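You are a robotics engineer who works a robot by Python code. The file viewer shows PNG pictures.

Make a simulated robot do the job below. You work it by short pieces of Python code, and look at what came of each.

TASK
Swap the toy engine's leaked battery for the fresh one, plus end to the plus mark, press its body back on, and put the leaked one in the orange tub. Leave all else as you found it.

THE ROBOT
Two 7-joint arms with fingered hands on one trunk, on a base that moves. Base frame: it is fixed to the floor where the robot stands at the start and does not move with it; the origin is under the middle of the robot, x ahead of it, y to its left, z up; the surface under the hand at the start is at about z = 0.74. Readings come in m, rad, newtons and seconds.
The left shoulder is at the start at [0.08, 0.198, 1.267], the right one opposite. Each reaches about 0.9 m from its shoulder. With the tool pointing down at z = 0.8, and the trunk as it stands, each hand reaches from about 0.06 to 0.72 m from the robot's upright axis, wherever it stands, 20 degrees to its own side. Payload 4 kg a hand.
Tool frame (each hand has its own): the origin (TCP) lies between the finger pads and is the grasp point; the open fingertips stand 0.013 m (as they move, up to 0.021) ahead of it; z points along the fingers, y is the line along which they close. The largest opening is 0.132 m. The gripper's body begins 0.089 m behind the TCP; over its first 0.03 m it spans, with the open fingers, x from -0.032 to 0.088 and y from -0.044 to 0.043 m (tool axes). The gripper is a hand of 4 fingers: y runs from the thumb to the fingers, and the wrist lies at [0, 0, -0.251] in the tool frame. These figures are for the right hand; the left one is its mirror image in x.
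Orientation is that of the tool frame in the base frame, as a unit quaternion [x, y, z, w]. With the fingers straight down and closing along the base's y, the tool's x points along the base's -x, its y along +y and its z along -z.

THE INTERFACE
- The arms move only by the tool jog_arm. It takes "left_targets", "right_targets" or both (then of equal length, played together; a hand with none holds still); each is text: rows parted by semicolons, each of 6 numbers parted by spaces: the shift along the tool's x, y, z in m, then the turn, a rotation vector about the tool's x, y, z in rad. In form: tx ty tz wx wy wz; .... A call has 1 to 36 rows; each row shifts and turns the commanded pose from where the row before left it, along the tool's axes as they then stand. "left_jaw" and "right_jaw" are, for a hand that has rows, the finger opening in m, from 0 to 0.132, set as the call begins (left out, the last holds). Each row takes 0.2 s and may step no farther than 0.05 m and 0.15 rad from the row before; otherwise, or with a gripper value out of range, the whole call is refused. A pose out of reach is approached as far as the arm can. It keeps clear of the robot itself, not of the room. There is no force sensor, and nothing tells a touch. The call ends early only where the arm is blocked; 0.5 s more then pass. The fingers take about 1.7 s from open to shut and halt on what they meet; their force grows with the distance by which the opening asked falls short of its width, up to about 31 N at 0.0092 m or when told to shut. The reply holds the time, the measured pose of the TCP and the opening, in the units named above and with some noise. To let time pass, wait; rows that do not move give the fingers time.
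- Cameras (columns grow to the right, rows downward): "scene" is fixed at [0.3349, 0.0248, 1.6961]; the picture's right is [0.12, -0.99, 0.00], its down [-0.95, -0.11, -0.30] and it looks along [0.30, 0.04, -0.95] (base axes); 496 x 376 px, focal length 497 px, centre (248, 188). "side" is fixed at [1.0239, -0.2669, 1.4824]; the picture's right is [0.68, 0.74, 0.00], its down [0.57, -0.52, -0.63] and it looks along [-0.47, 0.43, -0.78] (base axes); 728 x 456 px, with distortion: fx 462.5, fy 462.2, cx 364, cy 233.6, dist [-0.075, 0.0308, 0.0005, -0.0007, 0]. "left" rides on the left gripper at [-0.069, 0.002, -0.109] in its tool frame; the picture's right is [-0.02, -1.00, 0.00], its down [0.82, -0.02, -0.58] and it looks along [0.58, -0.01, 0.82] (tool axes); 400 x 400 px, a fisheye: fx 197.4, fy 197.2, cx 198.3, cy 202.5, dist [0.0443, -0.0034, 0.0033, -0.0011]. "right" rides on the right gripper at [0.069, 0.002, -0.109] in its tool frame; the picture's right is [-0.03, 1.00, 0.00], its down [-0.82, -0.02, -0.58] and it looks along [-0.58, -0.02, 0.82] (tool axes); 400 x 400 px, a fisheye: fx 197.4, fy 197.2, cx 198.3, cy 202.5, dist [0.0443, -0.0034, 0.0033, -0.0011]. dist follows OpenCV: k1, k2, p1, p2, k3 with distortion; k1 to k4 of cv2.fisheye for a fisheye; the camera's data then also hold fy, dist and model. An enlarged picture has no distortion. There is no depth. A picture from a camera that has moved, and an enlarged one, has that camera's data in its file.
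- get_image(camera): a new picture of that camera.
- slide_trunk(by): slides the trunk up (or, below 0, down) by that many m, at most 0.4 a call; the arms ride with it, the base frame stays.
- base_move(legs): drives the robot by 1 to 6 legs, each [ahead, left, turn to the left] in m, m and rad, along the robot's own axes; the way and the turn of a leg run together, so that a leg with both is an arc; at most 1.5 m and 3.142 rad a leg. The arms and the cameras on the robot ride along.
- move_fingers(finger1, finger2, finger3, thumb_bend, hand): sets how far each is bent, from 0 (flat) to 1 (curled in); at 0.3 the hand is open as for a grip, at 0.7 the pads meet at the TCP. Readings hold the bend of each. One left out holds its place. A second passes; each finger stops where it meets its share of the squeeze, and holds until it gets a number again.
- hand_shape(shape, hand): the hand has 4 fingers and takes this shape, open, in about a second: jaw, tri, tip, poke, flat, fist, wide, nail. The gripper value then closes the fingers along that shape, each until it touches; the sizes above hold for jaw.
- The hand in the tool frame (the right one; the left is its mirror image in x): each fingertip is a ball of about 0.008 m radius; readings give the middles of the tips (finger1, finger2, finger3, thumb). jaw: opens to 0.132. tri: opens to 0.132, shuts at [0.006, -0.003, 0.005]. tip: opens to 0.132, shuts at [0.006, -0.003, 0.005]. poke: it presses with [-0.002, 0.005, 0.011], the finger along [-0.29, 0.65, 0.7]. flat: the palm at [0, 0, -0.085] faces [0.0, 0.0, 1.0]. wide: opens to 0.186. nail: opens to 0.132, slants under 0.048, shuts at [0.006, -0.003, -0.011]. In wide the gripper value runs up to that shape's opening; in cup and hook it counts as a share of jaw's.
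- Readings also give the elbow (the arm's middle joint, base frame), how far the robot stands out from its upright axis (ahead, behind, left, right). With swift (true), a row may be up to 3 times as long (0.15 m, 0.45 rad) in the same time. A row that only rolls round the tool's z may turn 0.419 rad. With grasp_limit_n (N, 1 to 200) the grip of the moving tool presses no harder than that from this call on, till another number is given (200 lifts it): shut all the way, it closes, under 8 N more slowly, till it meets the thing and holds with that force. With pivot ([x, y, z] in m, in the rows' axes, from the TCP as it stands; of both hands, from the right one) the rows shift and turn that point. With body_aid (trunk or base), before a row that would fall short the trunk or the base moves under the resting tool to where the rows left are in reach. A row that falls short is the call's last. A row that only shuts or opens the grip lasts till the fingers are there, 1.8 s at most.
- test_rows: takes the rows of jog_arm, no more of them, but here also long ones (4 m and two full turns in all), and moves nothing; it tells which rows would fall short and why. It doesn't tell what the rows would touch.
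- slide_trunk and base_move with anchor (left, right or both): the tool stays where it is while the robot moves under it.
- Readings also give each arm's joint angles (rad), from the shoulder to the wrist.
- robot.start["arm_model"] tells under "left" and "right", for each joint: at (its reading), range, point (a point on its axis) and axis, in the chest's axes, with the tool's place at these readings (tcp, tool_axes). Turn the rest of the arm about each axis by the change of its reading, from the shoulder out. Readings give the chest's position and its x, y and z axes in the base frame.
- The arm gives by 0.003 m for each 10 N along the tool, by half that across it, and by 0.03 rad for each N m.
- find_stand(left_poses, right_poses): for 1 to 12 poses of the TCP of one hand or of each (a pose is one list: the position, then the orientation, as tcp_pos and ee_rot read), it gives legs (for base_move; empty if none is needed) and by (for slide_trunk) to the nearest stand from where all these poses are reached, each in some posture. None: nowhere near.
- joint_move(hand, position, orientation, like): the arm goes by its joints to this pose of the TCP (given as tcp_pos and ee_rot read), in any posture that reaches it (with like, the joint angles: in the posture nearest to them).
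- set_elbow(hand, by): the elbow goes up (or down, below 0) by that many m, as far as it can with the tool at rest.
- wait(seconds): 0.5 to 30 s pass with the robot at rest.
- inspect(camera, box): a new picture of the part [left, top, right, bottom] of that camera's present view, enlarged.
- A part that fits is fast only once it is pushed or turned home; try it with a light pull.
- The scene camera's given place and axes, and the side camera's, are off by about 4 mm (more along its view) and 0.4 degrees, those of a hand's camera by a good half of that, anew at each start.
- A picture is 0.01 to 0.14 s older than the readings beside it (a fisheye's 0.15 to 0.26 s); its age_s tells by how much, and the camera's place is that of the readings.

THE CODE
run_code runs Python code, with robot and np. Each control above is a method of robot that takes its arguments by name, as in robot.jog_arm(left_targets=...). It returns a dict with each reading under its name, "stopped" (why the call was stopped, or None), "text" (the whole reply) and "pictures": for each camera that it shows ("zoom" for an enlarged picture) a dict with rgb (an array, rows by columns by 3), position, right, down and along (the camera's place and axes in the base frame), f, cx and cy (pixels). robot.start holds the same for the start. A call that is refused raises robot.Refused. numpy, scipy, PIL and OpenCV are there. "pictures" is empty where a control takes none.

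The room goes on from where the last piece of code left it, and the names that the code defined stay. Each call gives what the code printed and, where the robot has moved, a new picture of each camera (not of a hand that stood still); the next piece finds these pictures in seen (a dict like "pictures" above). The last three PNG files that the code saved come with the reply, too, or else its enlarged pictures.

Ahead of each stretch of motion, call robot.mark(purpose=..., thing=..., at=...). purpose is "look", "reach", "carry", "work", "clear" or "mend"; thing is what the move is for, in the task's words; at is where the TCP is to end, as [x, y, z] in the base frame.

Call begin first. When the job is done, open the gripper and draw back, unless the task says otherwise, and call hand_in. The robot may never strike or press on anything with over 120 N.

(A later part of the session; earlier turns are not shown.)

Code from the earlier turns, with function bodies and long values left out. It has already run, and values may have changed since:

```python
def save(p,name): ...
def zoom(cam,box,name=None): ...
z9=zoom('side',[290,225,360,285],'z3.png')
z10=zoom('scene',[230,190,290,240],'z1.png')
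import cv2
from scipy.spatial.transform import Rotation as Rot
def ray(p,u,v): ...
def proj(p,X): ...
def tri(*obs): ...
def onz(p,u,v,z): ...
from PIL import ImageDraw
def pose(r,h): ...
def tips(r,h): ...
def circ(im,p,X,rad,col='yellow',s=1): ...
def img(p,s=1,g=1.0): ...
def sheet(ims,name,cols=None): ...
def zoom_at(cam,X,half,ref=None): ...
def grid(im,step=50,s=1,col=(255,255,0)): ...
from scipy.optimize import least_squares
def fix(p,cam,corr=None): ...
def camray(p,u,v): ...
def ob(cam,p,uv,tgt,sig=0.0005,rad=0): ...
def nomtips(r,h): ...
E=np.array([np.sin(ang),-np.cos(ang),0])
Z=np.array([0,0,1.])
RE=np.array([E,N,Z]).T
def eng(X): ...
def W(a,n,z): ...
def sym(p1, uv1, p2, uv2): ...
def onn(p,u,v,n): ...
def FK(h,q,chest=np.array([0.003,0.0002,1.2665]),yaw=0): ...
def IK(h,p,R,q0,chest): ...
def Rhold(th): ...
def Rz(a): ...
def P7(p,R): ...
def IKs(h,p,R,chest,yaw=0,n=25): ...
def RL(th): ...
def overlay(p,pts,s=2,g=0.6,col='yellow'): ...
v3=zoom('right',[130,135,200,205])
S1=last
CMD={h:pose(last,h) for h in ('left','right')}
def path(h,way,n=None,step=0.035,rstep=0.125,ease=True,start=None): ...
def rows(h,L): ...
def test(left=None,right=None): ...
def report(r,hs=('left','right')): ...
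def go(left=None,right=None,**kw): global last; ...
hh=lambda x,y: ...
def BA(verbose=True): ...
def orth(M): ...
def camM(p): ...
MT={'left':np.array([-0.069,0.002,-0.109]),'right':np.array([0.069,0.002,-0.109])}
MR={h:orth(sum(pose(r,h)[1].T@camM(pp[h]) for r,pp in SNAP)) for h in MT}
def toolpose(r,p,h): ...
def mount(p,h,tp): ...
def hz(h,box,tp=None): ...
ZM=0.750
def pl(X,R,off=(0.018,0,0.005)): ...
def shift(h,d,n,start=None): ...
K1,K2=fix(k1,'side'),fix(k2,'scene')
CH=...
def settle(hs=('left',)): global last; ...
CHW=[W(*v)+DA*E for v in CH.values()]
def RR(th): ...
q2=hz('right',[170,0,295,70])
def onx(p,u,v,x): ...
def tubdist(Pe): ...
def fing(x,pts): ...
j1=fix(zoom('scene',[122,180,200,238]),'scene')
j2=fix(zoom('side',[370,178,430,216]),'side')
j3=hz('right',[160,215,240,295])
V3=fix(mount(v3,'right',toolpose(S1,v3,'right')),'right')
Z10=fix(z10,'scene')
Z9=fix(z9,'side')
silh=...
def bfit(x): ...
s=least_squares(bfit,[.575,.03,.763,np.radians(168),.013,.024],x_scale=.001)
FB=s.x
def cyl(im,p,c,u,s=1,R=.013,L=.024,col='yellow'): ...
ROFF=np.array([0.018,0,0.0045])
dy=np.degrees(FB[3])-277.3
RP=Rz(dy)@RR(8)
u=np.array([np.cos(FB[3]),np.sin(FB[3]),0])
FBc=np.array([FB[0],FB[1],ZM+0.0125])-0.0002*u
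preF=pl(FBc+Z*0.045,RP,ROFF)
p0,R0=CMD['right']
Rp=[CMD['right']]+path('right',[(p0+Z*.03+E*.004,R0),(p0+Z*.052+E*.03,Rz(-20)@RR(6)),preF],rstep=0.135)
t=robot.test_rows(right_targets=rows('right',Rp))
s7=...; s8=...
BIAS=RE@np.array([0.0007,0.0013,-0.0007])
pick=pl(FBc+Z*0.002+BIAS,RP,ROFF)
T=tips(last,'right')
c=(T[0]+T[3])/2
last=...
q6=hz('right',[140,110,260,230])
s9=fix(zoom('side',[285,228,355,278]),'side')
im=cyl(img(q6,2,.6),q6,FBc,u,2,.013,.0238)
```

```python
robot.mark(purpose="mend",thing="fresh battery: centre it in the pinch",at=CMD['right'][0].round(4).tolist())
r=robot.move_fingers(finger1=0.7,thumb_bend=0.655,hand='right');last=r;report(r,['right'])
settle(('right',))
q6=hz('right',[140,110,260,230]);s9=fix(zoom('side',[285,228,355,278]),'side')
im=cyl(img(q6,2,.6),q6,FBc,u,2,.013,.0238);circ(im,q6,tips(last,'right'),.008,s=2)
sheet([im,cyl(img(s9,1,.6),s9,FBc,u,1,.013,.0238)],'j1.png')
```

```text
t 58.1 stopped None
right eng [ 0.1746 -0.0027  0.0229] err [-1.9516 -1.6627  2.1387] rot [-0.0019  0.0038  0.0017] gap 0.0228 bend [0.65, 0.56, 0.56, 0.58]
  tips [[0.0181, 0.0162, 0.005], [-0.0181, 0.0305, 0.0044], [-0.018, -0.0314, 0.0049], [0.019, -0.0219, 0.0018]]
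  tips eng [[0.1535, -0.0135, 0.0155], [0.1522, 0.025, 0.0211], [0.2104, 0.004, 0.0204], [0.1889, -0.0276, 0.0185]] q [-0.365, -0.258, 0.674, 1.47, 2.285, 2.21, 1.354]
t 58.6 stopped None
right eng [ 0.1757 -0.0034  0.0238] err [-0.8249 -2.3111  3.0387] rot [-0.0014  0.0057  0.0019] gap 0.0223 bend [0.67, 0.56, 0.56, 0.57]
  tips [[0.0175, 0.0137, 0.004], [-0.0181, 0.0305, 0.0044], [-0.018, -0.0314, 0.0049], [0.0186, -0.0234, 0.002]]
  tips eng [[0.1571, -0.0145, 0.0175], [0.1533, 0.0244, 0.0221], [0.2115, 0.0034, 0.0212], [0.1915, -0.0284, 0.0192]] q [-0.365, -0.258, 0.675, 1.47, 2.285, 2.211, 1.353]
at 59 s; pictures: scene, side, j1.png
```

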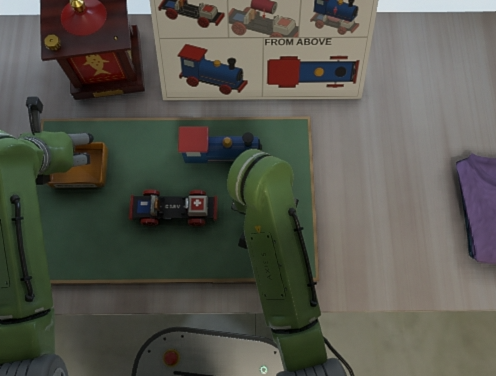

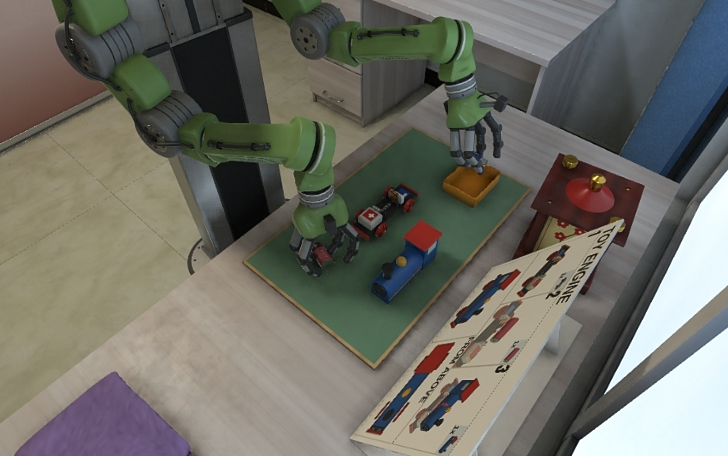

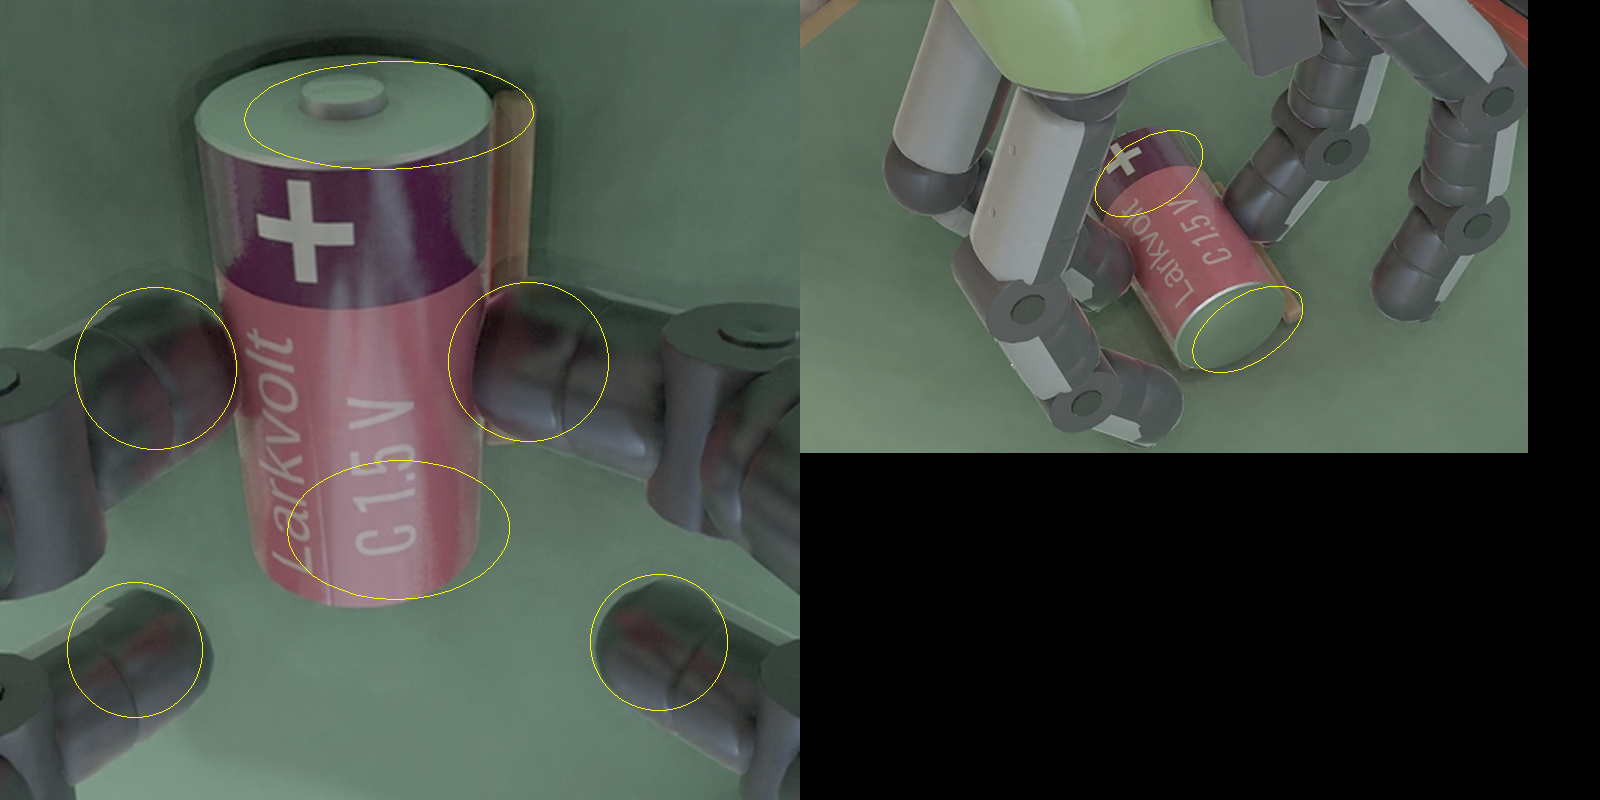

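```python
robot.mark(purpose="carry",thing="fresh battery",at=pl(W(0.005,0,0.040),RR(8),ROFF)[0].round(4).tolist())
p0,R0=CMD['right']
r=go(None,[(p0+Z*z,R0) for z in (0.006,0.016,0.028)]);settle(('right',))
S6=last
q7=hz('right',[135,100,265,230]);s10=fix(zoom('side',[285,220,355,270]),'side')
im=grid(img(q7,2,.6),50,2);circ(im,q7,tips(last,'right'),.008,s=2)
sheet([im,grid(img(s10,1,.6),50,1)],'j1.png')
```

```text
t 59.6 stopped None
left eng [-0.188   0.0991  0.0864] err [ 0.68   -0.3347  1.5348] rot [-0.0029  0.0037 -0.0008] gap 0.0505 bend [0.55, 0.63, 0.67, 0.55]
  tips [[-0.0182, 0.0333, 0.005], [0.0177, 0.0207, 0.0054], [0.0187, -0.0159, 0.0016], [-0.0182, -0.0331, 0.0053]]
  tips eng [[-0.2213, 0.1175, 0.0906], [-0.2088, 0.086, 0.0734], [-0.1722, 0.0833, 0.0762], [-0.1549, 0.1176, 0.0901]] q [0.267, -0.593, 1.094, 1.398, 0.579, -1.696, 1.951]
right eng [ 0.1774 -0.0032  0.0492] err [ 0.9122 -2.1304  0.4387] rot [-0.0029 -0.0002  0.0034] gap 0.0212 bend [0.7, 0.56, 0.56, 0.56]
  tips [[0.0172, 0.0088, 0.0034], [-0.0181, 0.0305, 0.0044], [-0.018, -0.0314, 0.0049], [0.0187, -0.0267, 0.0027]]
  tips eng [[0.1636, -0.0158, 0.0435], [0.155, 0.0245, 0.0473], [0.2132, 0.0036, 0.0468], [0.1964, -0.0293, 0.044]] q [-0.365, -0.281, 0.752, 1.48, 2.21, 2.32, 1.274]
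t 60.1 stopped None
right eng [ 0.1773 -0.0031  0.0492] err [ 0.7265 -2.0058  0.4387] rot [-0.0024  0.0018  0.0016] gap 0.0212 bend [0.7, 0.56, 0.56, 0.56]
  tips [[0.0172, 0.0088, 0.0034], [-0.0181, 0.0305, 0.0044], [-0.018, -0.0314, 0.0049], [0.0188, -0.0279, 0.0024]]
  tips eng [[0.1633, -0.0157, 0.0435], [0.1549, 0.0247, 0.0473], [0.2131, 0.0037, 0.0468], [0.1973, -0.0298, 0.0442]] q [-0.365, -0.281, 0.752, 1.48, 2.21, 2.32, 1.274]
at 60 s; pictures: scene, right, side, j1.png
```

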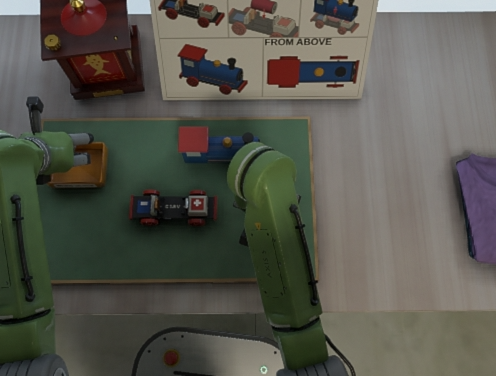

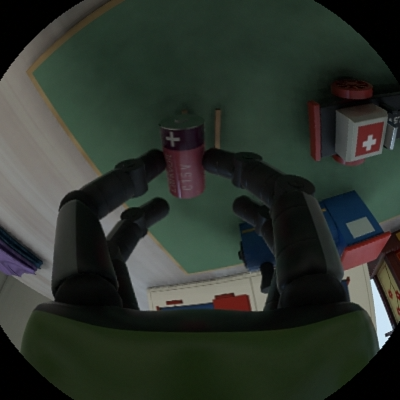

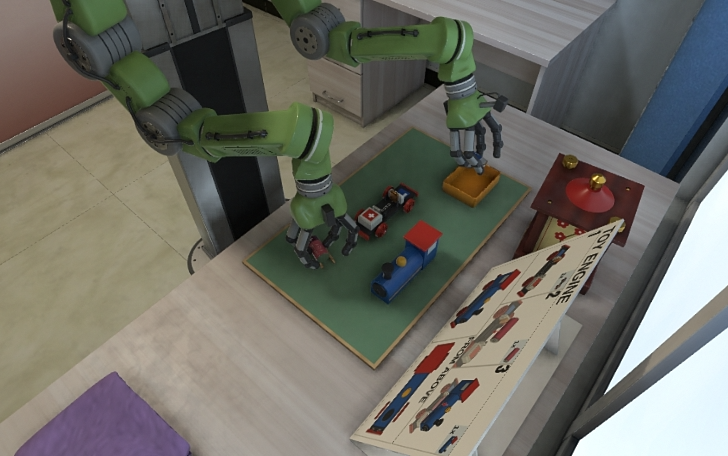

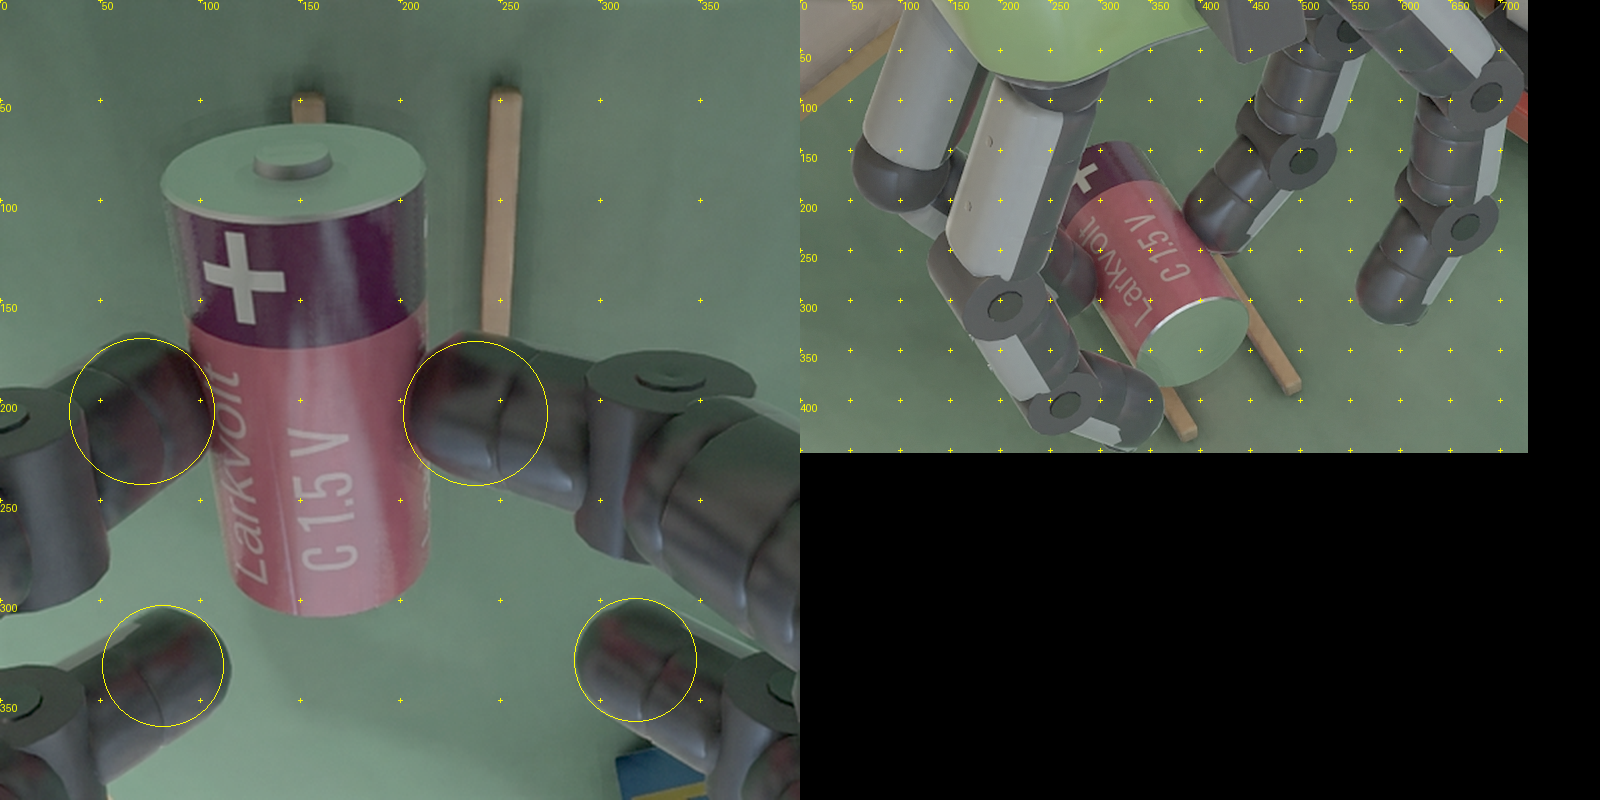

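```python
r=robot.move_fingers(finger3=0.47,hand='right');last=r;report(r,['right'])
q8=hz('right',[135,100,265,230]);s11=fix(zoom('side',[285,220,355,270]),'side')
print(np.abs(q8['rgb'].astype(float)-q7['rgb'].astype(float))[50:310,80:215].mean())
def fitcyl(rims,sils,x0,L=.0238,Rr=.013):
    t=np.linspace(0,2*np.pi,720)
    def r(x):
        c=x[:3];u=np.array([np.cos(x[3])*np.cos(x[4]),np.sin(x[3])*np.cos(x[4]),np.sin(x[4])]);v=np.cross(u,Z);v/=np.linalg.norm(v);w=np.cross(v,u);out=[]
        for p,k,pts in rims:
            q=proj(p,c+k*L*u+Rr*(np.outer(np.cos(t),v)+np.outer(np.sin(t),w)));sc=((c-p['position'])@p['along'])/p['f']
            for uv in pts:
                i=np.argmin(np.linalg.norm(q-uv,axis=1));tg=q[(i+1)%719]-q[(i-1)%719];tg/=np.linalg.norm(tg);e=q[i]-uv
                out.append((tg[0]*e[1]-tg[1]*e[0])*sc)
        for p,pts in sils:
            for uv in pts:
                o,d=ray(p,*uv);n=np.cross(d,u);n/=np.linalg.norm(n);out.append(abs((o-c)@n)-Rr)
        return np.array(out)
    s=least_squares(r,x0,x_scale=[.001]*3+[.03]*2,diff_step=1e-4);x=s.x
    return x[:3],np.array([np.cos(x[3])*np.cos(x[4]),np.sin(x[3])*np.cos(x[4]),np.sin(x[4])]),np.abs(s.fun).max()
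H=lambda L:[hh(*q) for q in L]
T=tips(S6,'right');c0=(T[0]+T[3])/2
rims=[(q7,1,H([(162,185),(426,168),(290,123),(295,222),(200,140),(390,202),(205,213),(385,133)])),(q7,-1,H([(325,616),(260,603),(395,595)]))]
sils=[(q7,H([(180,290),(218,520),(427,260),(431,520)]))]
srim=[(s10,-1,[(337,355),(448,318),(415,297),(372,386),(365,315),(425,368)])]
tpR=toolpose(S6,zoom('right',[135,100,265,230]),'right')
for rr in (rims,rims+srim):
    c,ub,e=fitcyl(rr,sils,np.r_[c0-Z*.003,FB[3],0])
    tpq=(q7['raw']['position']-camM(q7['raw'])@MR['right'].T@MT['right'],camM(q7['raw'])@MR['right'].T)
    print(eng(c),ub,e,'tool',tpq[1].T@(c-tpq[0]),tpq[1].T@ub)
sheet([cyl(img(q8,2,.6),q7,c,ub,2,.013,.0238),cyl(img(s11,1,.6),s10,c,ub,1,.013,.0238)],'j1.png')
def fitch(obs,x0=(0,0,0)):
    def M(x,v): 
        v=np.array(v);Rc=Rz(np.degrees(x[2]));return W(x[0],x[1],0)+Rc@(RE@v)
    def r(x): return np.concatenate([(proj(p,M(x,CH[k]))[0]-uv)*((M(x,CH[k])-p['position'])@p['along'])/p['f'] for p,k,uv in obs])
    s=least_squares(r,x0,x_scale=[.001,.001,.01]);return s.x,np.abs(s.fun).max()
o8=lambda x,y:((x-992)/2,y/2);o7=lambda x,y:(x/2,y/2)
CP,e=fitch([(s8,'red r-',o8(1689,404)),(s8,'red r+',o8(1693,276)),(s8,'red f+',o8(1825,277)),(s8,'red f-',o8(1822,404)),(s8,'blue r-',o8(1129,428)),(s8,'blue r+',o8(1136,302)),
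 (s7,'red r-',o7(438,437)),(s7,'red r+',o7(573,526)),(s7,'red f+',o7(455,627)),(s7,'red f-',o7(319,537)),(s7,'blue r-',o7(914,129)),(s7,'blue r+',o7(1046,208))])
print('chassis',CP,np.degrees(CP[2]),e)
def WC(a,n,z): return W(CP[0],CP[1],0)+Rz(np.degrees(CP[2]))@(RE@np.array([a,n,z]))
def engc(X): return RE.T@(Rz(-np.degrees(CP[2]))@(X-W(CP[0],CP[1],0)))
for nm,a,b in (('or chamfer +',(846,252),None),('or chamfer -',(747,194),None)):
    print(nm,onn(s7,*o7(*a),0.0084+CP[1] if '+' in nm else -0.0094+CP[1])-[CP[0],CP[1],0])
print('old battery seat',fitcyl([(K2,1,[(872/3,387/3),(862/3,520/3),(873/3,637/3)]),(K2,-1,[(405/3,388/3),(388/3,520/3),(410/3,640/3)])],[(K2,[(600/3,386/3),(600/3,639/3),(800/3,385/3),(780/3,638/3)]),(K1,[(650/2,262/2),(760/2,413/2),(560/2,343/2)])],np.r_[W(0,0,.038),np.radians(277.3),0]))
```

```text
t 60.9 stopped None
right eng [ 0.1773 -0.0031  0.0491] err [ 0.7265 -2.0058  0.3387] rot [-0.0024  0.0018  0.0016] gap 0.0212 bend [0.7, 0.56, 0.47, 0.56]
  tips [[0.0172, 0.0088, 0.0034], [-0.0181, 0.0305, 0.0044], [-0.0179, -0.0454, 0.0049], [0.0188, -0.0279, 0.0024]]
  tips eng [[0.1633, -0.0157, 0.0434], [0.1549, 0.0247, 0.0472], [0.2262, -0.0012, 0.0466], [0.1973, -0.0298, 0.0441]] q [-0.365, -0.281, 0.752, 1.48, 2.21, 2.32, 1.274]
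2.344273504273504
[ 0.1798 -0.0235  0.0391] [-0.9771  0.2127  0.0069] 0.0002911172712856281 tool [ 0.0196 -0.0098  0.0076] [ 0.9896 -0.0034 -0.1436]
[ 0.1797 -0.0234  0.0391] [-0.9775  0.2108 -0.004 ] 0.0011016147578513508 tool [ 0.0195 -0.0097  0.0076] [ 0.9911 -0.0053 -0.1328]
chassis [ 0.0039  0.0002 -0.0129] -0.7394070378716002 0.0004034866120342717
or chamfer + [-0.0237  0.0084  0.046 ]
or chamfer - [-0.0244 -0.0094  0.0448]
old battery seat (array([0.5762, 0.2005, 0.7884]), array([ 0.1355, -0.9899, -0.0414]), np.float64(0.0004253093826124765))
at 61 s; pictures: scene, side, j1.png
```

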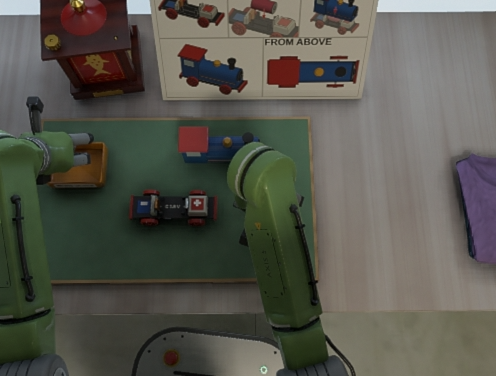

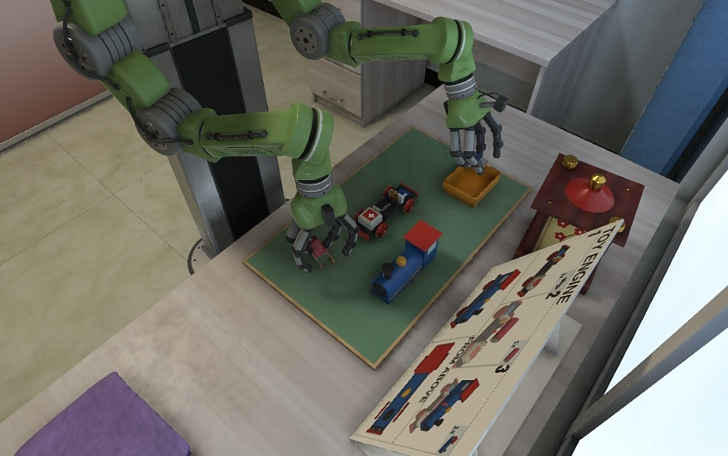

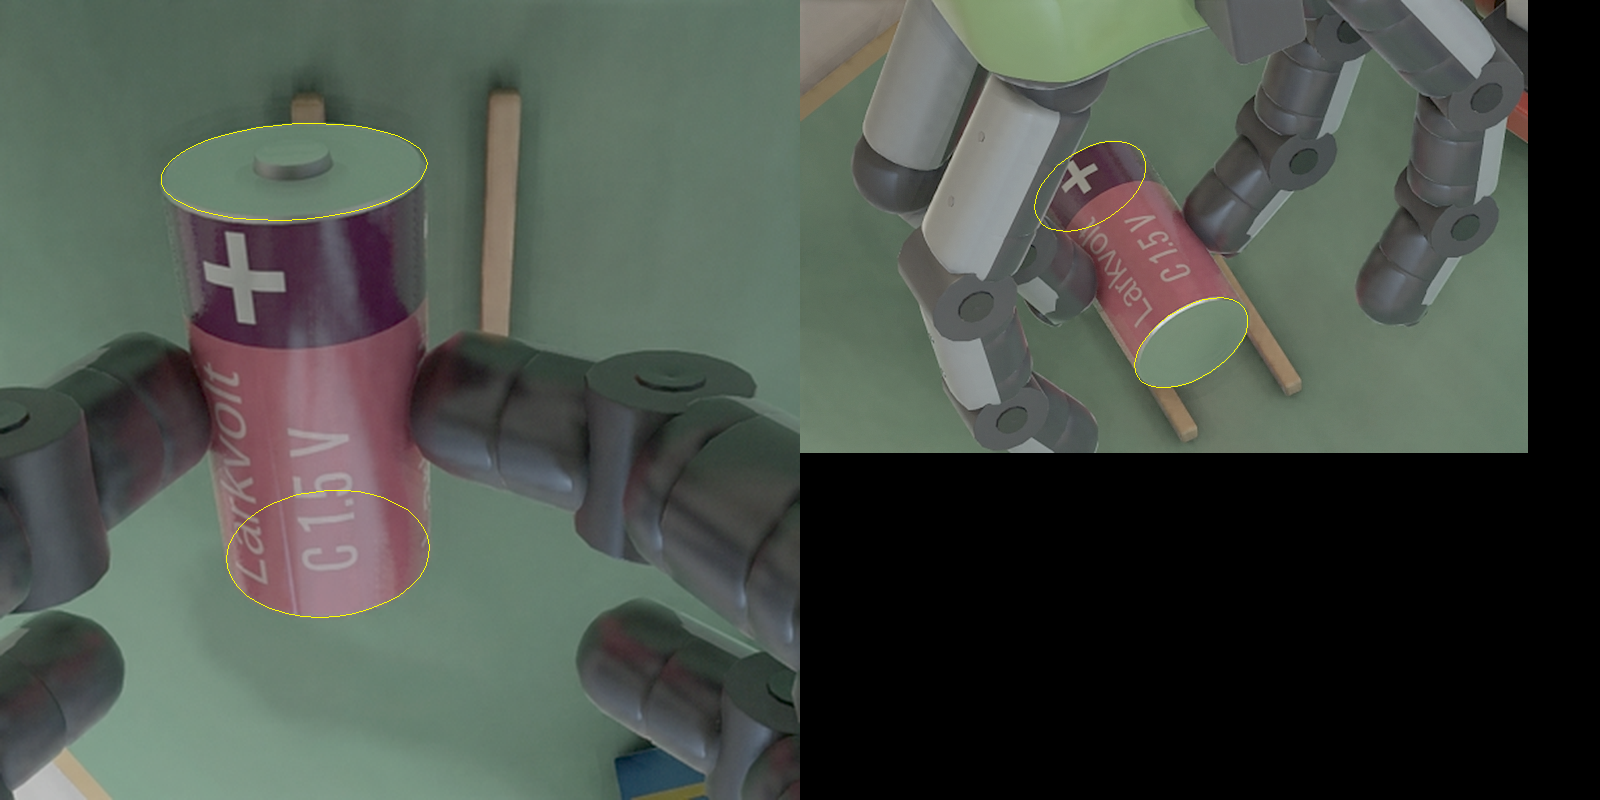

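```python
BOFF=np.array([0.0195,-0.0097,0.0076])
RI=Rz(np.degrees(CP[2])-0.3)@RR(8)
SEATB=np.array([0.0007,-0.0005,0.038])
preI=pl(WC(SEATB[0],SEATB[1],0.068)+BIAS,RI,BOFF)
p0,R0=CMD['right'];Xb=p0+R0@BOFF
Rp=path('right',[pl(Xb+Z*.028-E*.02,Rz(18)@R0,BOFF),pl(WC(0.04,-.003,0.076),Rz(-16)@RI,BOFF),preI],rstep=0.135)
t=robot.test_rows(right_targets=rows('right',Rp));print(t['text'],len(Rp))
print([eng(p+R@BOFF).round(3).tolist() for p,R in Rp])
if 'every row is in reach' in t['text']:
    r=go(None,Rp);settle(('right',))
    q9=hz('right',[135,100,265,230]);q10=hz('right',[130,30,260,160]);s12=fix(zoom('side',[350,172,426,232]),'side')
    tp=toolpose(last,zoom('right',[135,100,265,230]),'right');cb=tp[0]+tp[1]@BOFF;ub=tp[1]@np.array([.99,-.005,-.138]);print('battery in chassis frame',engc(cb),ub@RE)
    CW=[WC(*v) for v in CH.values()]
    sheet([cyl(overlay(q9,CW),q9,cb,ub,2,.013,.0238),overlay(q10,CW)],'j1.png');sheet([cyl(overlay(s12,CW),s12,cb,ub,2,.013,.0238)],'j2.png')
```

```text
every row is in reach
right fingertips at the last pose, as now bent (base frame): [[0.558, 0.194, 0.823], [0.532, 0.227, 0.826], [0.608, 0.236, 0.826], [0.595, 0.197, 0.823]] 17
[[0.174, -0.022, 0.049], [0.168, -0.022, 0.059], [0.161, -0.022, 0.066], [0.154, -0.021, 0.068], [0.146, -0.02, 0.069], [0.137, -0.019, 0.071], [0.127, -0.018, 0.072], [0.117, -0.016, 0.073], [0.106, -0.014, 0.074], [0.094, -0.012, 0.075], [0.082, -0.009, 0.075], [0.069, -0.007, 0.076], [0.057, -0.005, 0.076], [0.045, -0.003, 0.076], [0.032, -0.002, 0.075], [0.019, -0.0, 0.071], [0.005, 0.001, 0.067]]
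t 64.9 stopped None
left eng [-0.1884  0.0991  0.0864] err [ 0.2833 -0.2838  1.5348] rot [-0.0029  0.0037 -0.0008] gap 0.0505 bend [0.55, 0.63, 0.67, 0.55]
  tips [[-0.0182, 0.0333, 0.005], [0.0177, 0.0207, 0.0054], [0.0187, -0.0159, 0.0016], [-0.0182, -0.0331, 0.0053]]
  tips eng [[-0.2217, 0.1176, 0.0906], [-0.2092, 0.086, 0.0734], [-0.1726, 0.0833, 0.0762], [-0.1553, 0.1177, 0.0901]] q [0.267, -0.583, 1.072, 1.414, 0.583, -1.702, 1.955]
right eng [-0.0129 -0.0114  0.0796] err [ 0.1501 -2.9814  2.0601] rot [-0.0035  0.0052 -0.0027] gap 0.0209 bend [0.7, 0.56, 0.47, 0.56]
  tips [[0.0172, 0.0088, 0.0034], [-0.0181, 0.0305, 0.0044], [-0.0179, -0.0454, 0.0049], [0.0186, -0.0268, 0.0026]]
  tips eng [[0.0034, -0.0205, 0.0738], [-0.0321, -0.0415, 0.078], [-0.0304, 0.0344, 0.0772], [0.0056, 0.015, 0.0742]] q [-0.67, -0.08, 0.922, 1.065, 2.426, 2.307, -0.244]
t 65.4 stopped None
right eng [-0.0131 -0.0113  0.0793] err [-0.0355 -2.8568  1.7601] rot [0.0011 0.0063 0.0013] gap 0.0209 bend [0.7, 0.56, 0.47, 0.56]
  tips [[0.0172, 0.0088, 0.0034], [-0.0181, 0.0305, 0.0044], [-0.0179, -0.0454, 0.0049], [0.0186, -0.0268, 0.0026]]
  tips eng [[0.0032, -0.0203, 0.0734], [-0.0322, -0.0414, 0.0775], [-0.0308, 0.0345, 0.0771], [0.0053, 0.0152, 0.074]] q [-0.674, -0.084, 0.922, 1.07, 2.424, 2.302, -0.241]
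battery in chassis frame [ 0.0007 -0.0014  0.0688] [ 0.9995 -0.0127 -0.0066]
at 65 s; pictures: scene, right, side, j1.png, j2.png
```

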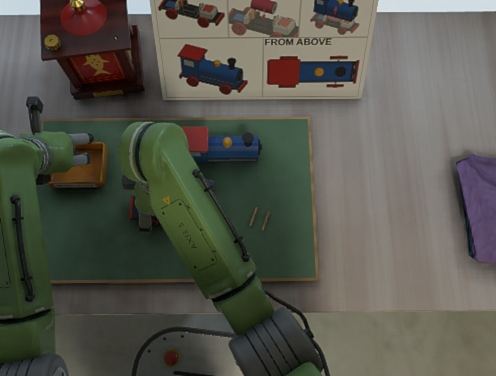

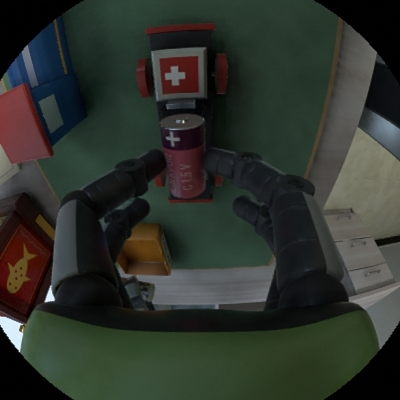

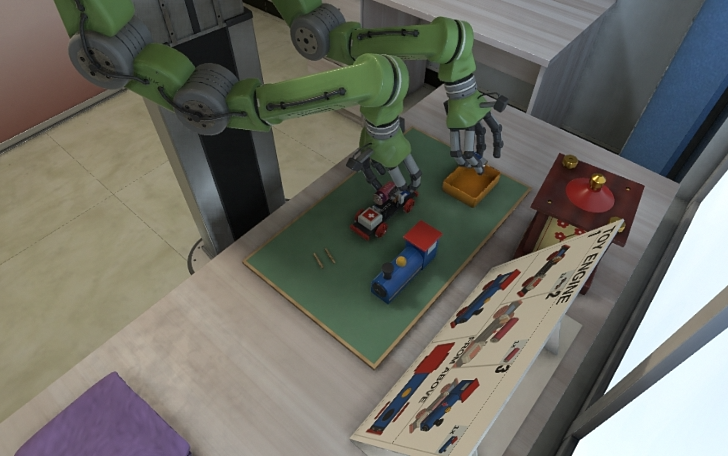

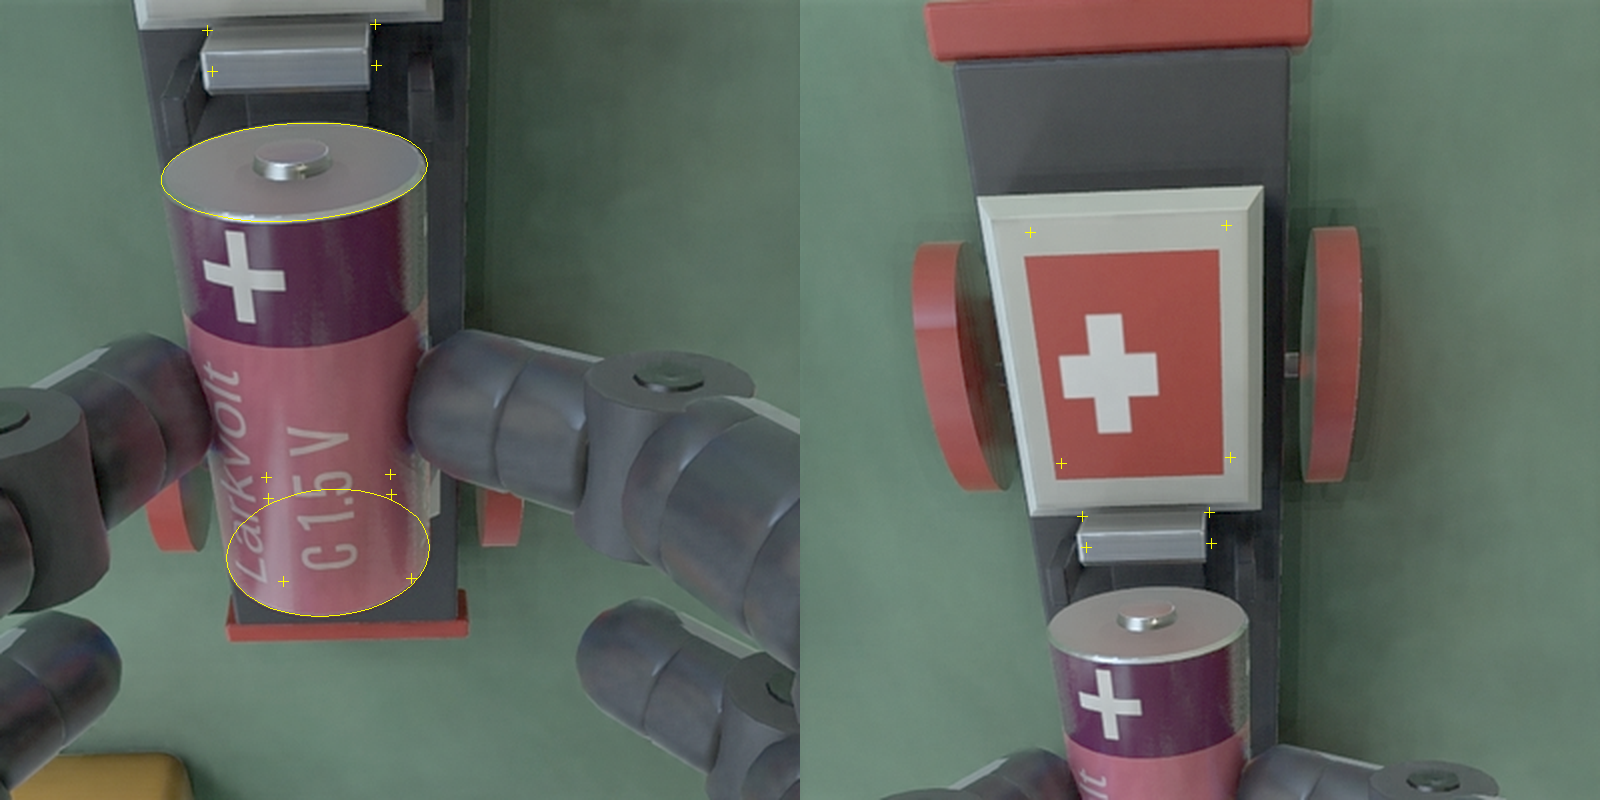

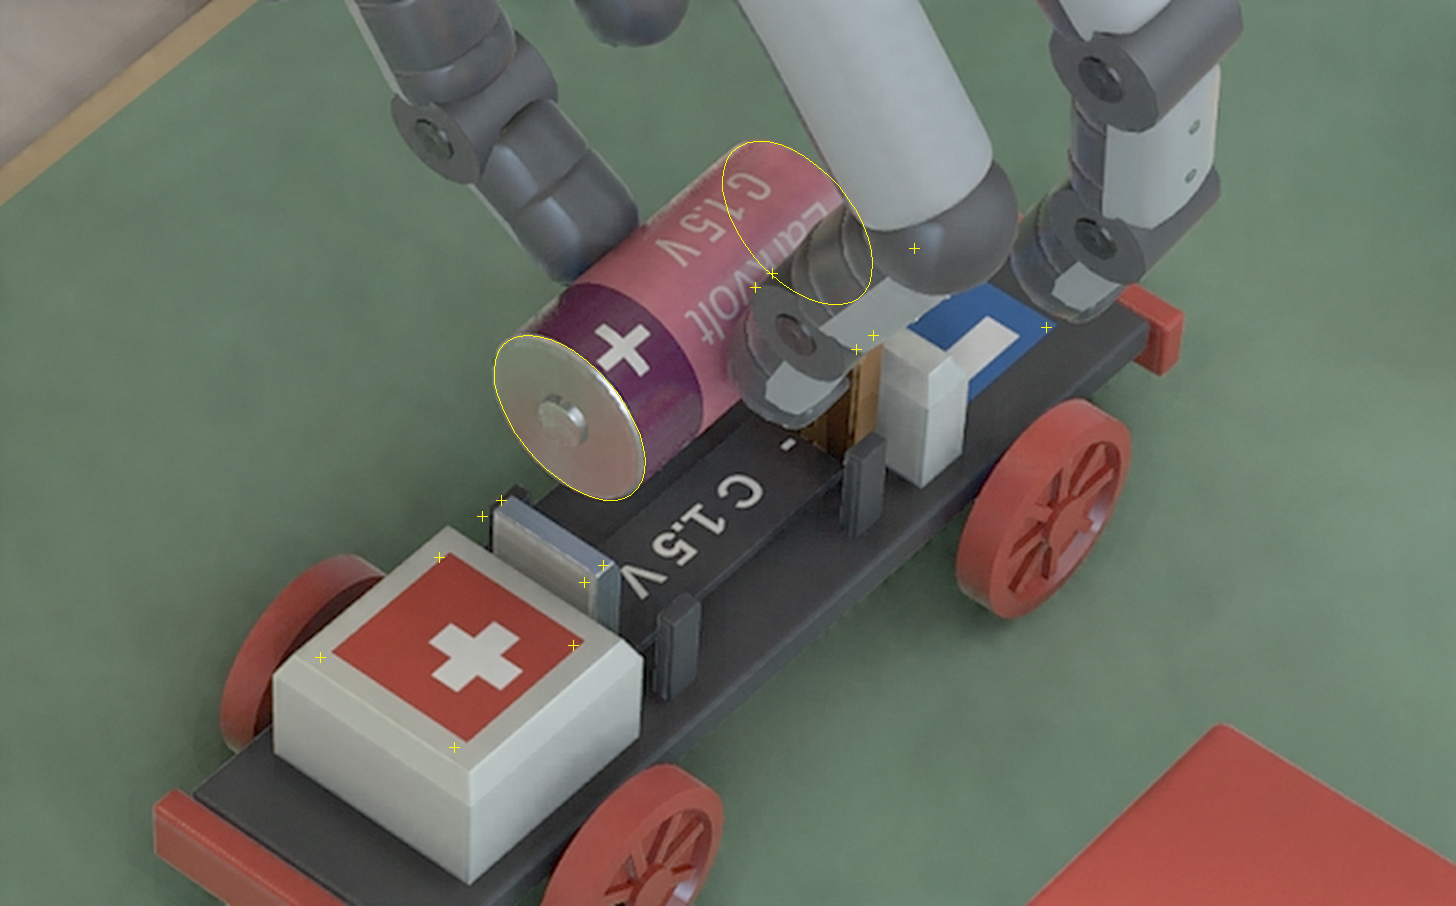

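```python
def quad(p,keys,test):
    a=np.asarray(p['rgb']).astype(float);a=cv2.GaussianBlur(a,(0,0),0.8)
    m=test(a).astype(np.uint8);pred=proj(p,[WC(*CH[k]) for k in keys])
    n,lab,st,cen=cv2.connectedComponentsWithStats(m)
    area=cv2.contourArea(pred.astype(np.float32))
    cand=[i for i in range(1,n) if st[i,4]>0.4*area]
    i=min(cand,key=lambda i:np.linalg.norm(cen[i]-pred.mean(0)))
    c=max(cv2.findContours((lab==i).astype(np.uint8),cv2.RETR_EXTERNAL,cv2.CHAIN_APPROX_NONE)[0],key=len)[:,0].astype(float)
    q=pred+c.mean(0)-pred.mean(0)
    for it in range(3):
        L=[]
        for k in range(4):
            a_,b_=q[k],q[(k+1)%4];d=b_-a_;l=np.linalg.norm(d);d/=l;s=(c-a_)@d;e=np.abs((c-a_)@[-d[1],d[0]])
            pts=c[(s>.12*l)&(s<.88*l)&(e<(8 if it==0 else 3))]
            vx,vy,x,y=cv2.fitLine(pts.astype(np.float32),cv2.DIST_HUBER,0,.01,.01).ravel();nn=np.array([-vy,vx]);off=nn@[x,y]
            off+=0.5*np.sign(off-nn@q.mean(0));L.append((nn,off))
        q=np.array([np.linalg.solve([L[k-1][0],L[k][0]],[L[k-1][1],L[k][1]]) for k in range(4)])
    return [(p,k,uv+0.5) for k,uv in zip(keys,q)]
RK=['red r-','red r+','red f+','red f-']
isred=lambda a:(a[...,0]>1.5*a[...,1])&(a[...,0]>1.5*a[...,2])
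for nm,p in (('s7',s7),('s8',s8),('s12',s12),('q10',q10)):
    print(nm,fitch(quad(p,RK,isred),CP))
settle(())
s13=fix(zoom('side',[350,172,426,232]),'side');q11=hz('right',[130,30,260,160])
for nm,p in (('s13',s13),('q11',q11)): print(nm,fitch(quad(p,RK,isred),CP))
tp=toolpose(last,zoom('right',[135,100,265,230]),'right');print(eng(tp[0]+tp[1]@BOFF))
```

```text
s7 (array([ 0.004 ,  0.0002, -0.0137]), np.float64(0.00017279538960560966))
s8 (array([ 0.0039,  0.0001, -0.0104]), np.float64(0.00022272277988253614))
s12 (array([ 0.0022,  0.0007, -0.0121]), np.float64(0.00020755142099734662))
q10 (array([ 0.0019,  0.0013, -0.0143]), np.float64(0.00018996857339892193))
t 65.9 stopped None
s13 (array([ 0.0022,  0.0006, -0.0118]), np.float64(0.0002100370213341265))
q11 (array([ 0.0019,  0.0013, -0.0148]), np.float64(0.00016473852679407765))
[ 0.0047 -0.0013  0.0689]
at 66 s; pictures: scene, side, 224_zoom.png, 225_zoom.png, 226_zoom.png
```

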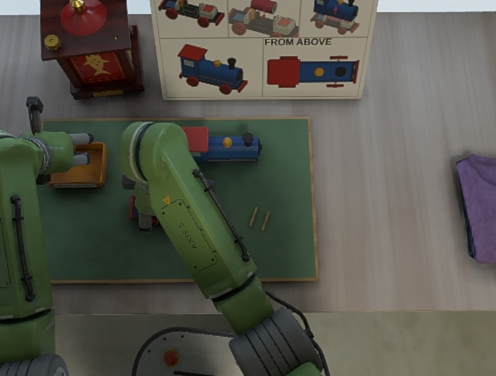

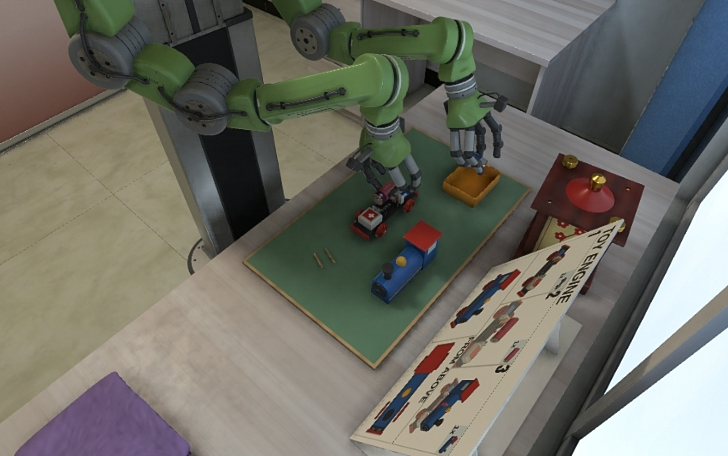

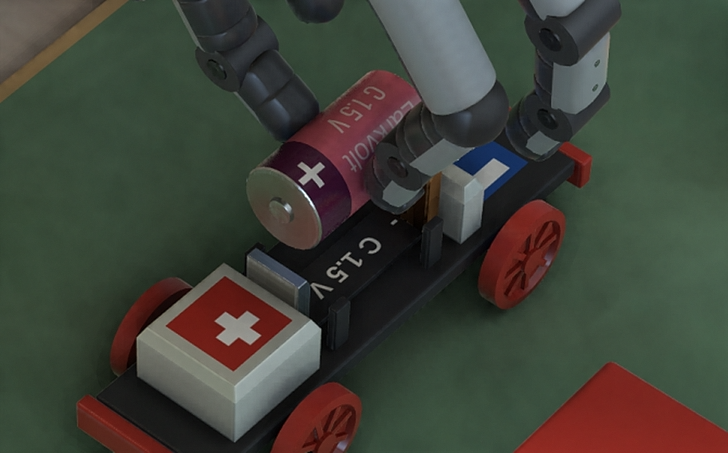

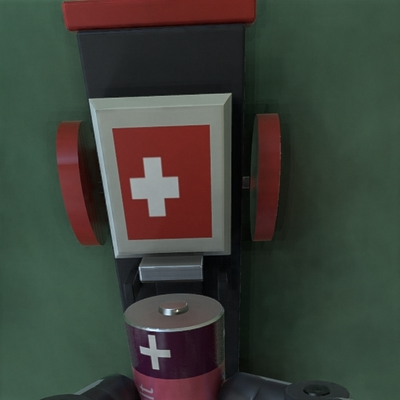

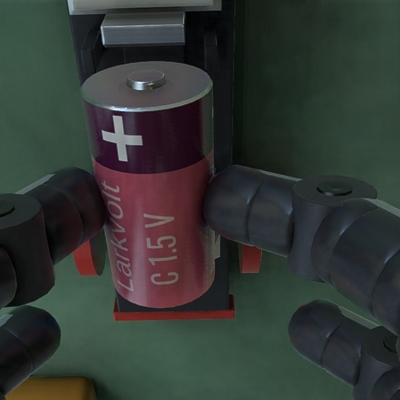

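```python
CP=np.array([0.002,0.0009,-0.013])
p0,R0=CMD['right']
Rp=[(p0+RE@np.array([-0.002,0.002,-0.003]),R0),(p0+RE@np.array([-0.002,0.002,-0.009]),R0),(p0+RE@np.array([-0.002,0.002,-0.014]),R0)]
r=go(None,Rp);settle(())
def rel():
    global CP
    q=hz('right',[130,30,260,160]);x,e=fitch(quad(q,RK,isred),CP)
    tp=toolpose(last,zoom('right',[135,100,265,230]),'right');old=CP;CP=x;b=engc(tp[0]+tp[1]@BOFF);CP=old
    s=fix(zoom('side',[350,172,426,232]),'side');xs,es=fitch(quad(s,RK,isred),CP)
    print('chassis by hand cam',x,round(e,4),'by side',xs,round(es,4),'battery in chassis',b)
    qq=hz('right',[135,100,265,230]);cb=tp[0]+tp[1]@BOFF;ub=tp[1]@np.array([.99,-.005,-.138])
    sheet([cyl(img(qq,2,.6),qq,cb,ub,2,.013,.0238),cyl(img(s,1,.6),s,cb,ub,1,.013,.0238)],'j1.png')
    return x,b
rel()
```

```text
t 66.7 stopped None
left eng [-0.1884  0.0991  0.0864] err [ 0.2833 -0.2838  1.5348] rot [-0.0029  0.0037 -0.0008] gap 0.0505 bend [0.55, 0.63, 0.67, 0.55]
  tips [[-0.0182, 0.0333, 0.005], [0.0177, 0.0207, 0.0054], [0.0187, -0.0159, 0.0016], [-0.0182, -0.0331, 0.0053]]
  tips eng [[-0.2217, 0.1176, 0.0906], [-0.2092, 0.086, 0.0734], [-0.1726, 0.0833, 0.0762], [-0.1553, 0.1177, 0.0901]] q [0.267, -0.583, 1.072, 1.414, 0.583, -1.702, 1.955]
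right eng [-0.0143 -0.0081  0.0655] err [ 0.7586 -1.6778  1.9601] rot [0.0011 0.0063 0.0013] gap 0.0209 bend [0.7, 0.56, 0.47, 0.56]
  tips [[0.0172, 0.0088, 0.0034], [-0.0181, 0.0305, 0.0044], [-0.0179, -0.0454, 0.0049], [0.0186, -0.0268, 0.0026]]
  tips eng [[0.002, -0.0171, 0.0596], [-0.0334, -0.0383, 0.0637], [-0.032, 0.0376, 0.0633], [0.0041, 0.0184, 0.0602]] q [-0.674, -0.061, 0.873, 1.061, 2.461, 2.246, -0.209]
t 67.2 stopped None
chassis by hand cam [ 0.0025  0.001  -0.015 ] 0.0002 by side [ 0.0022  0.0007 -0.0123] 0.0002 battery in chassis [0.0011 0.0006 0.0544]
at 67 s; pictures: scene, right, side, j1.png
```

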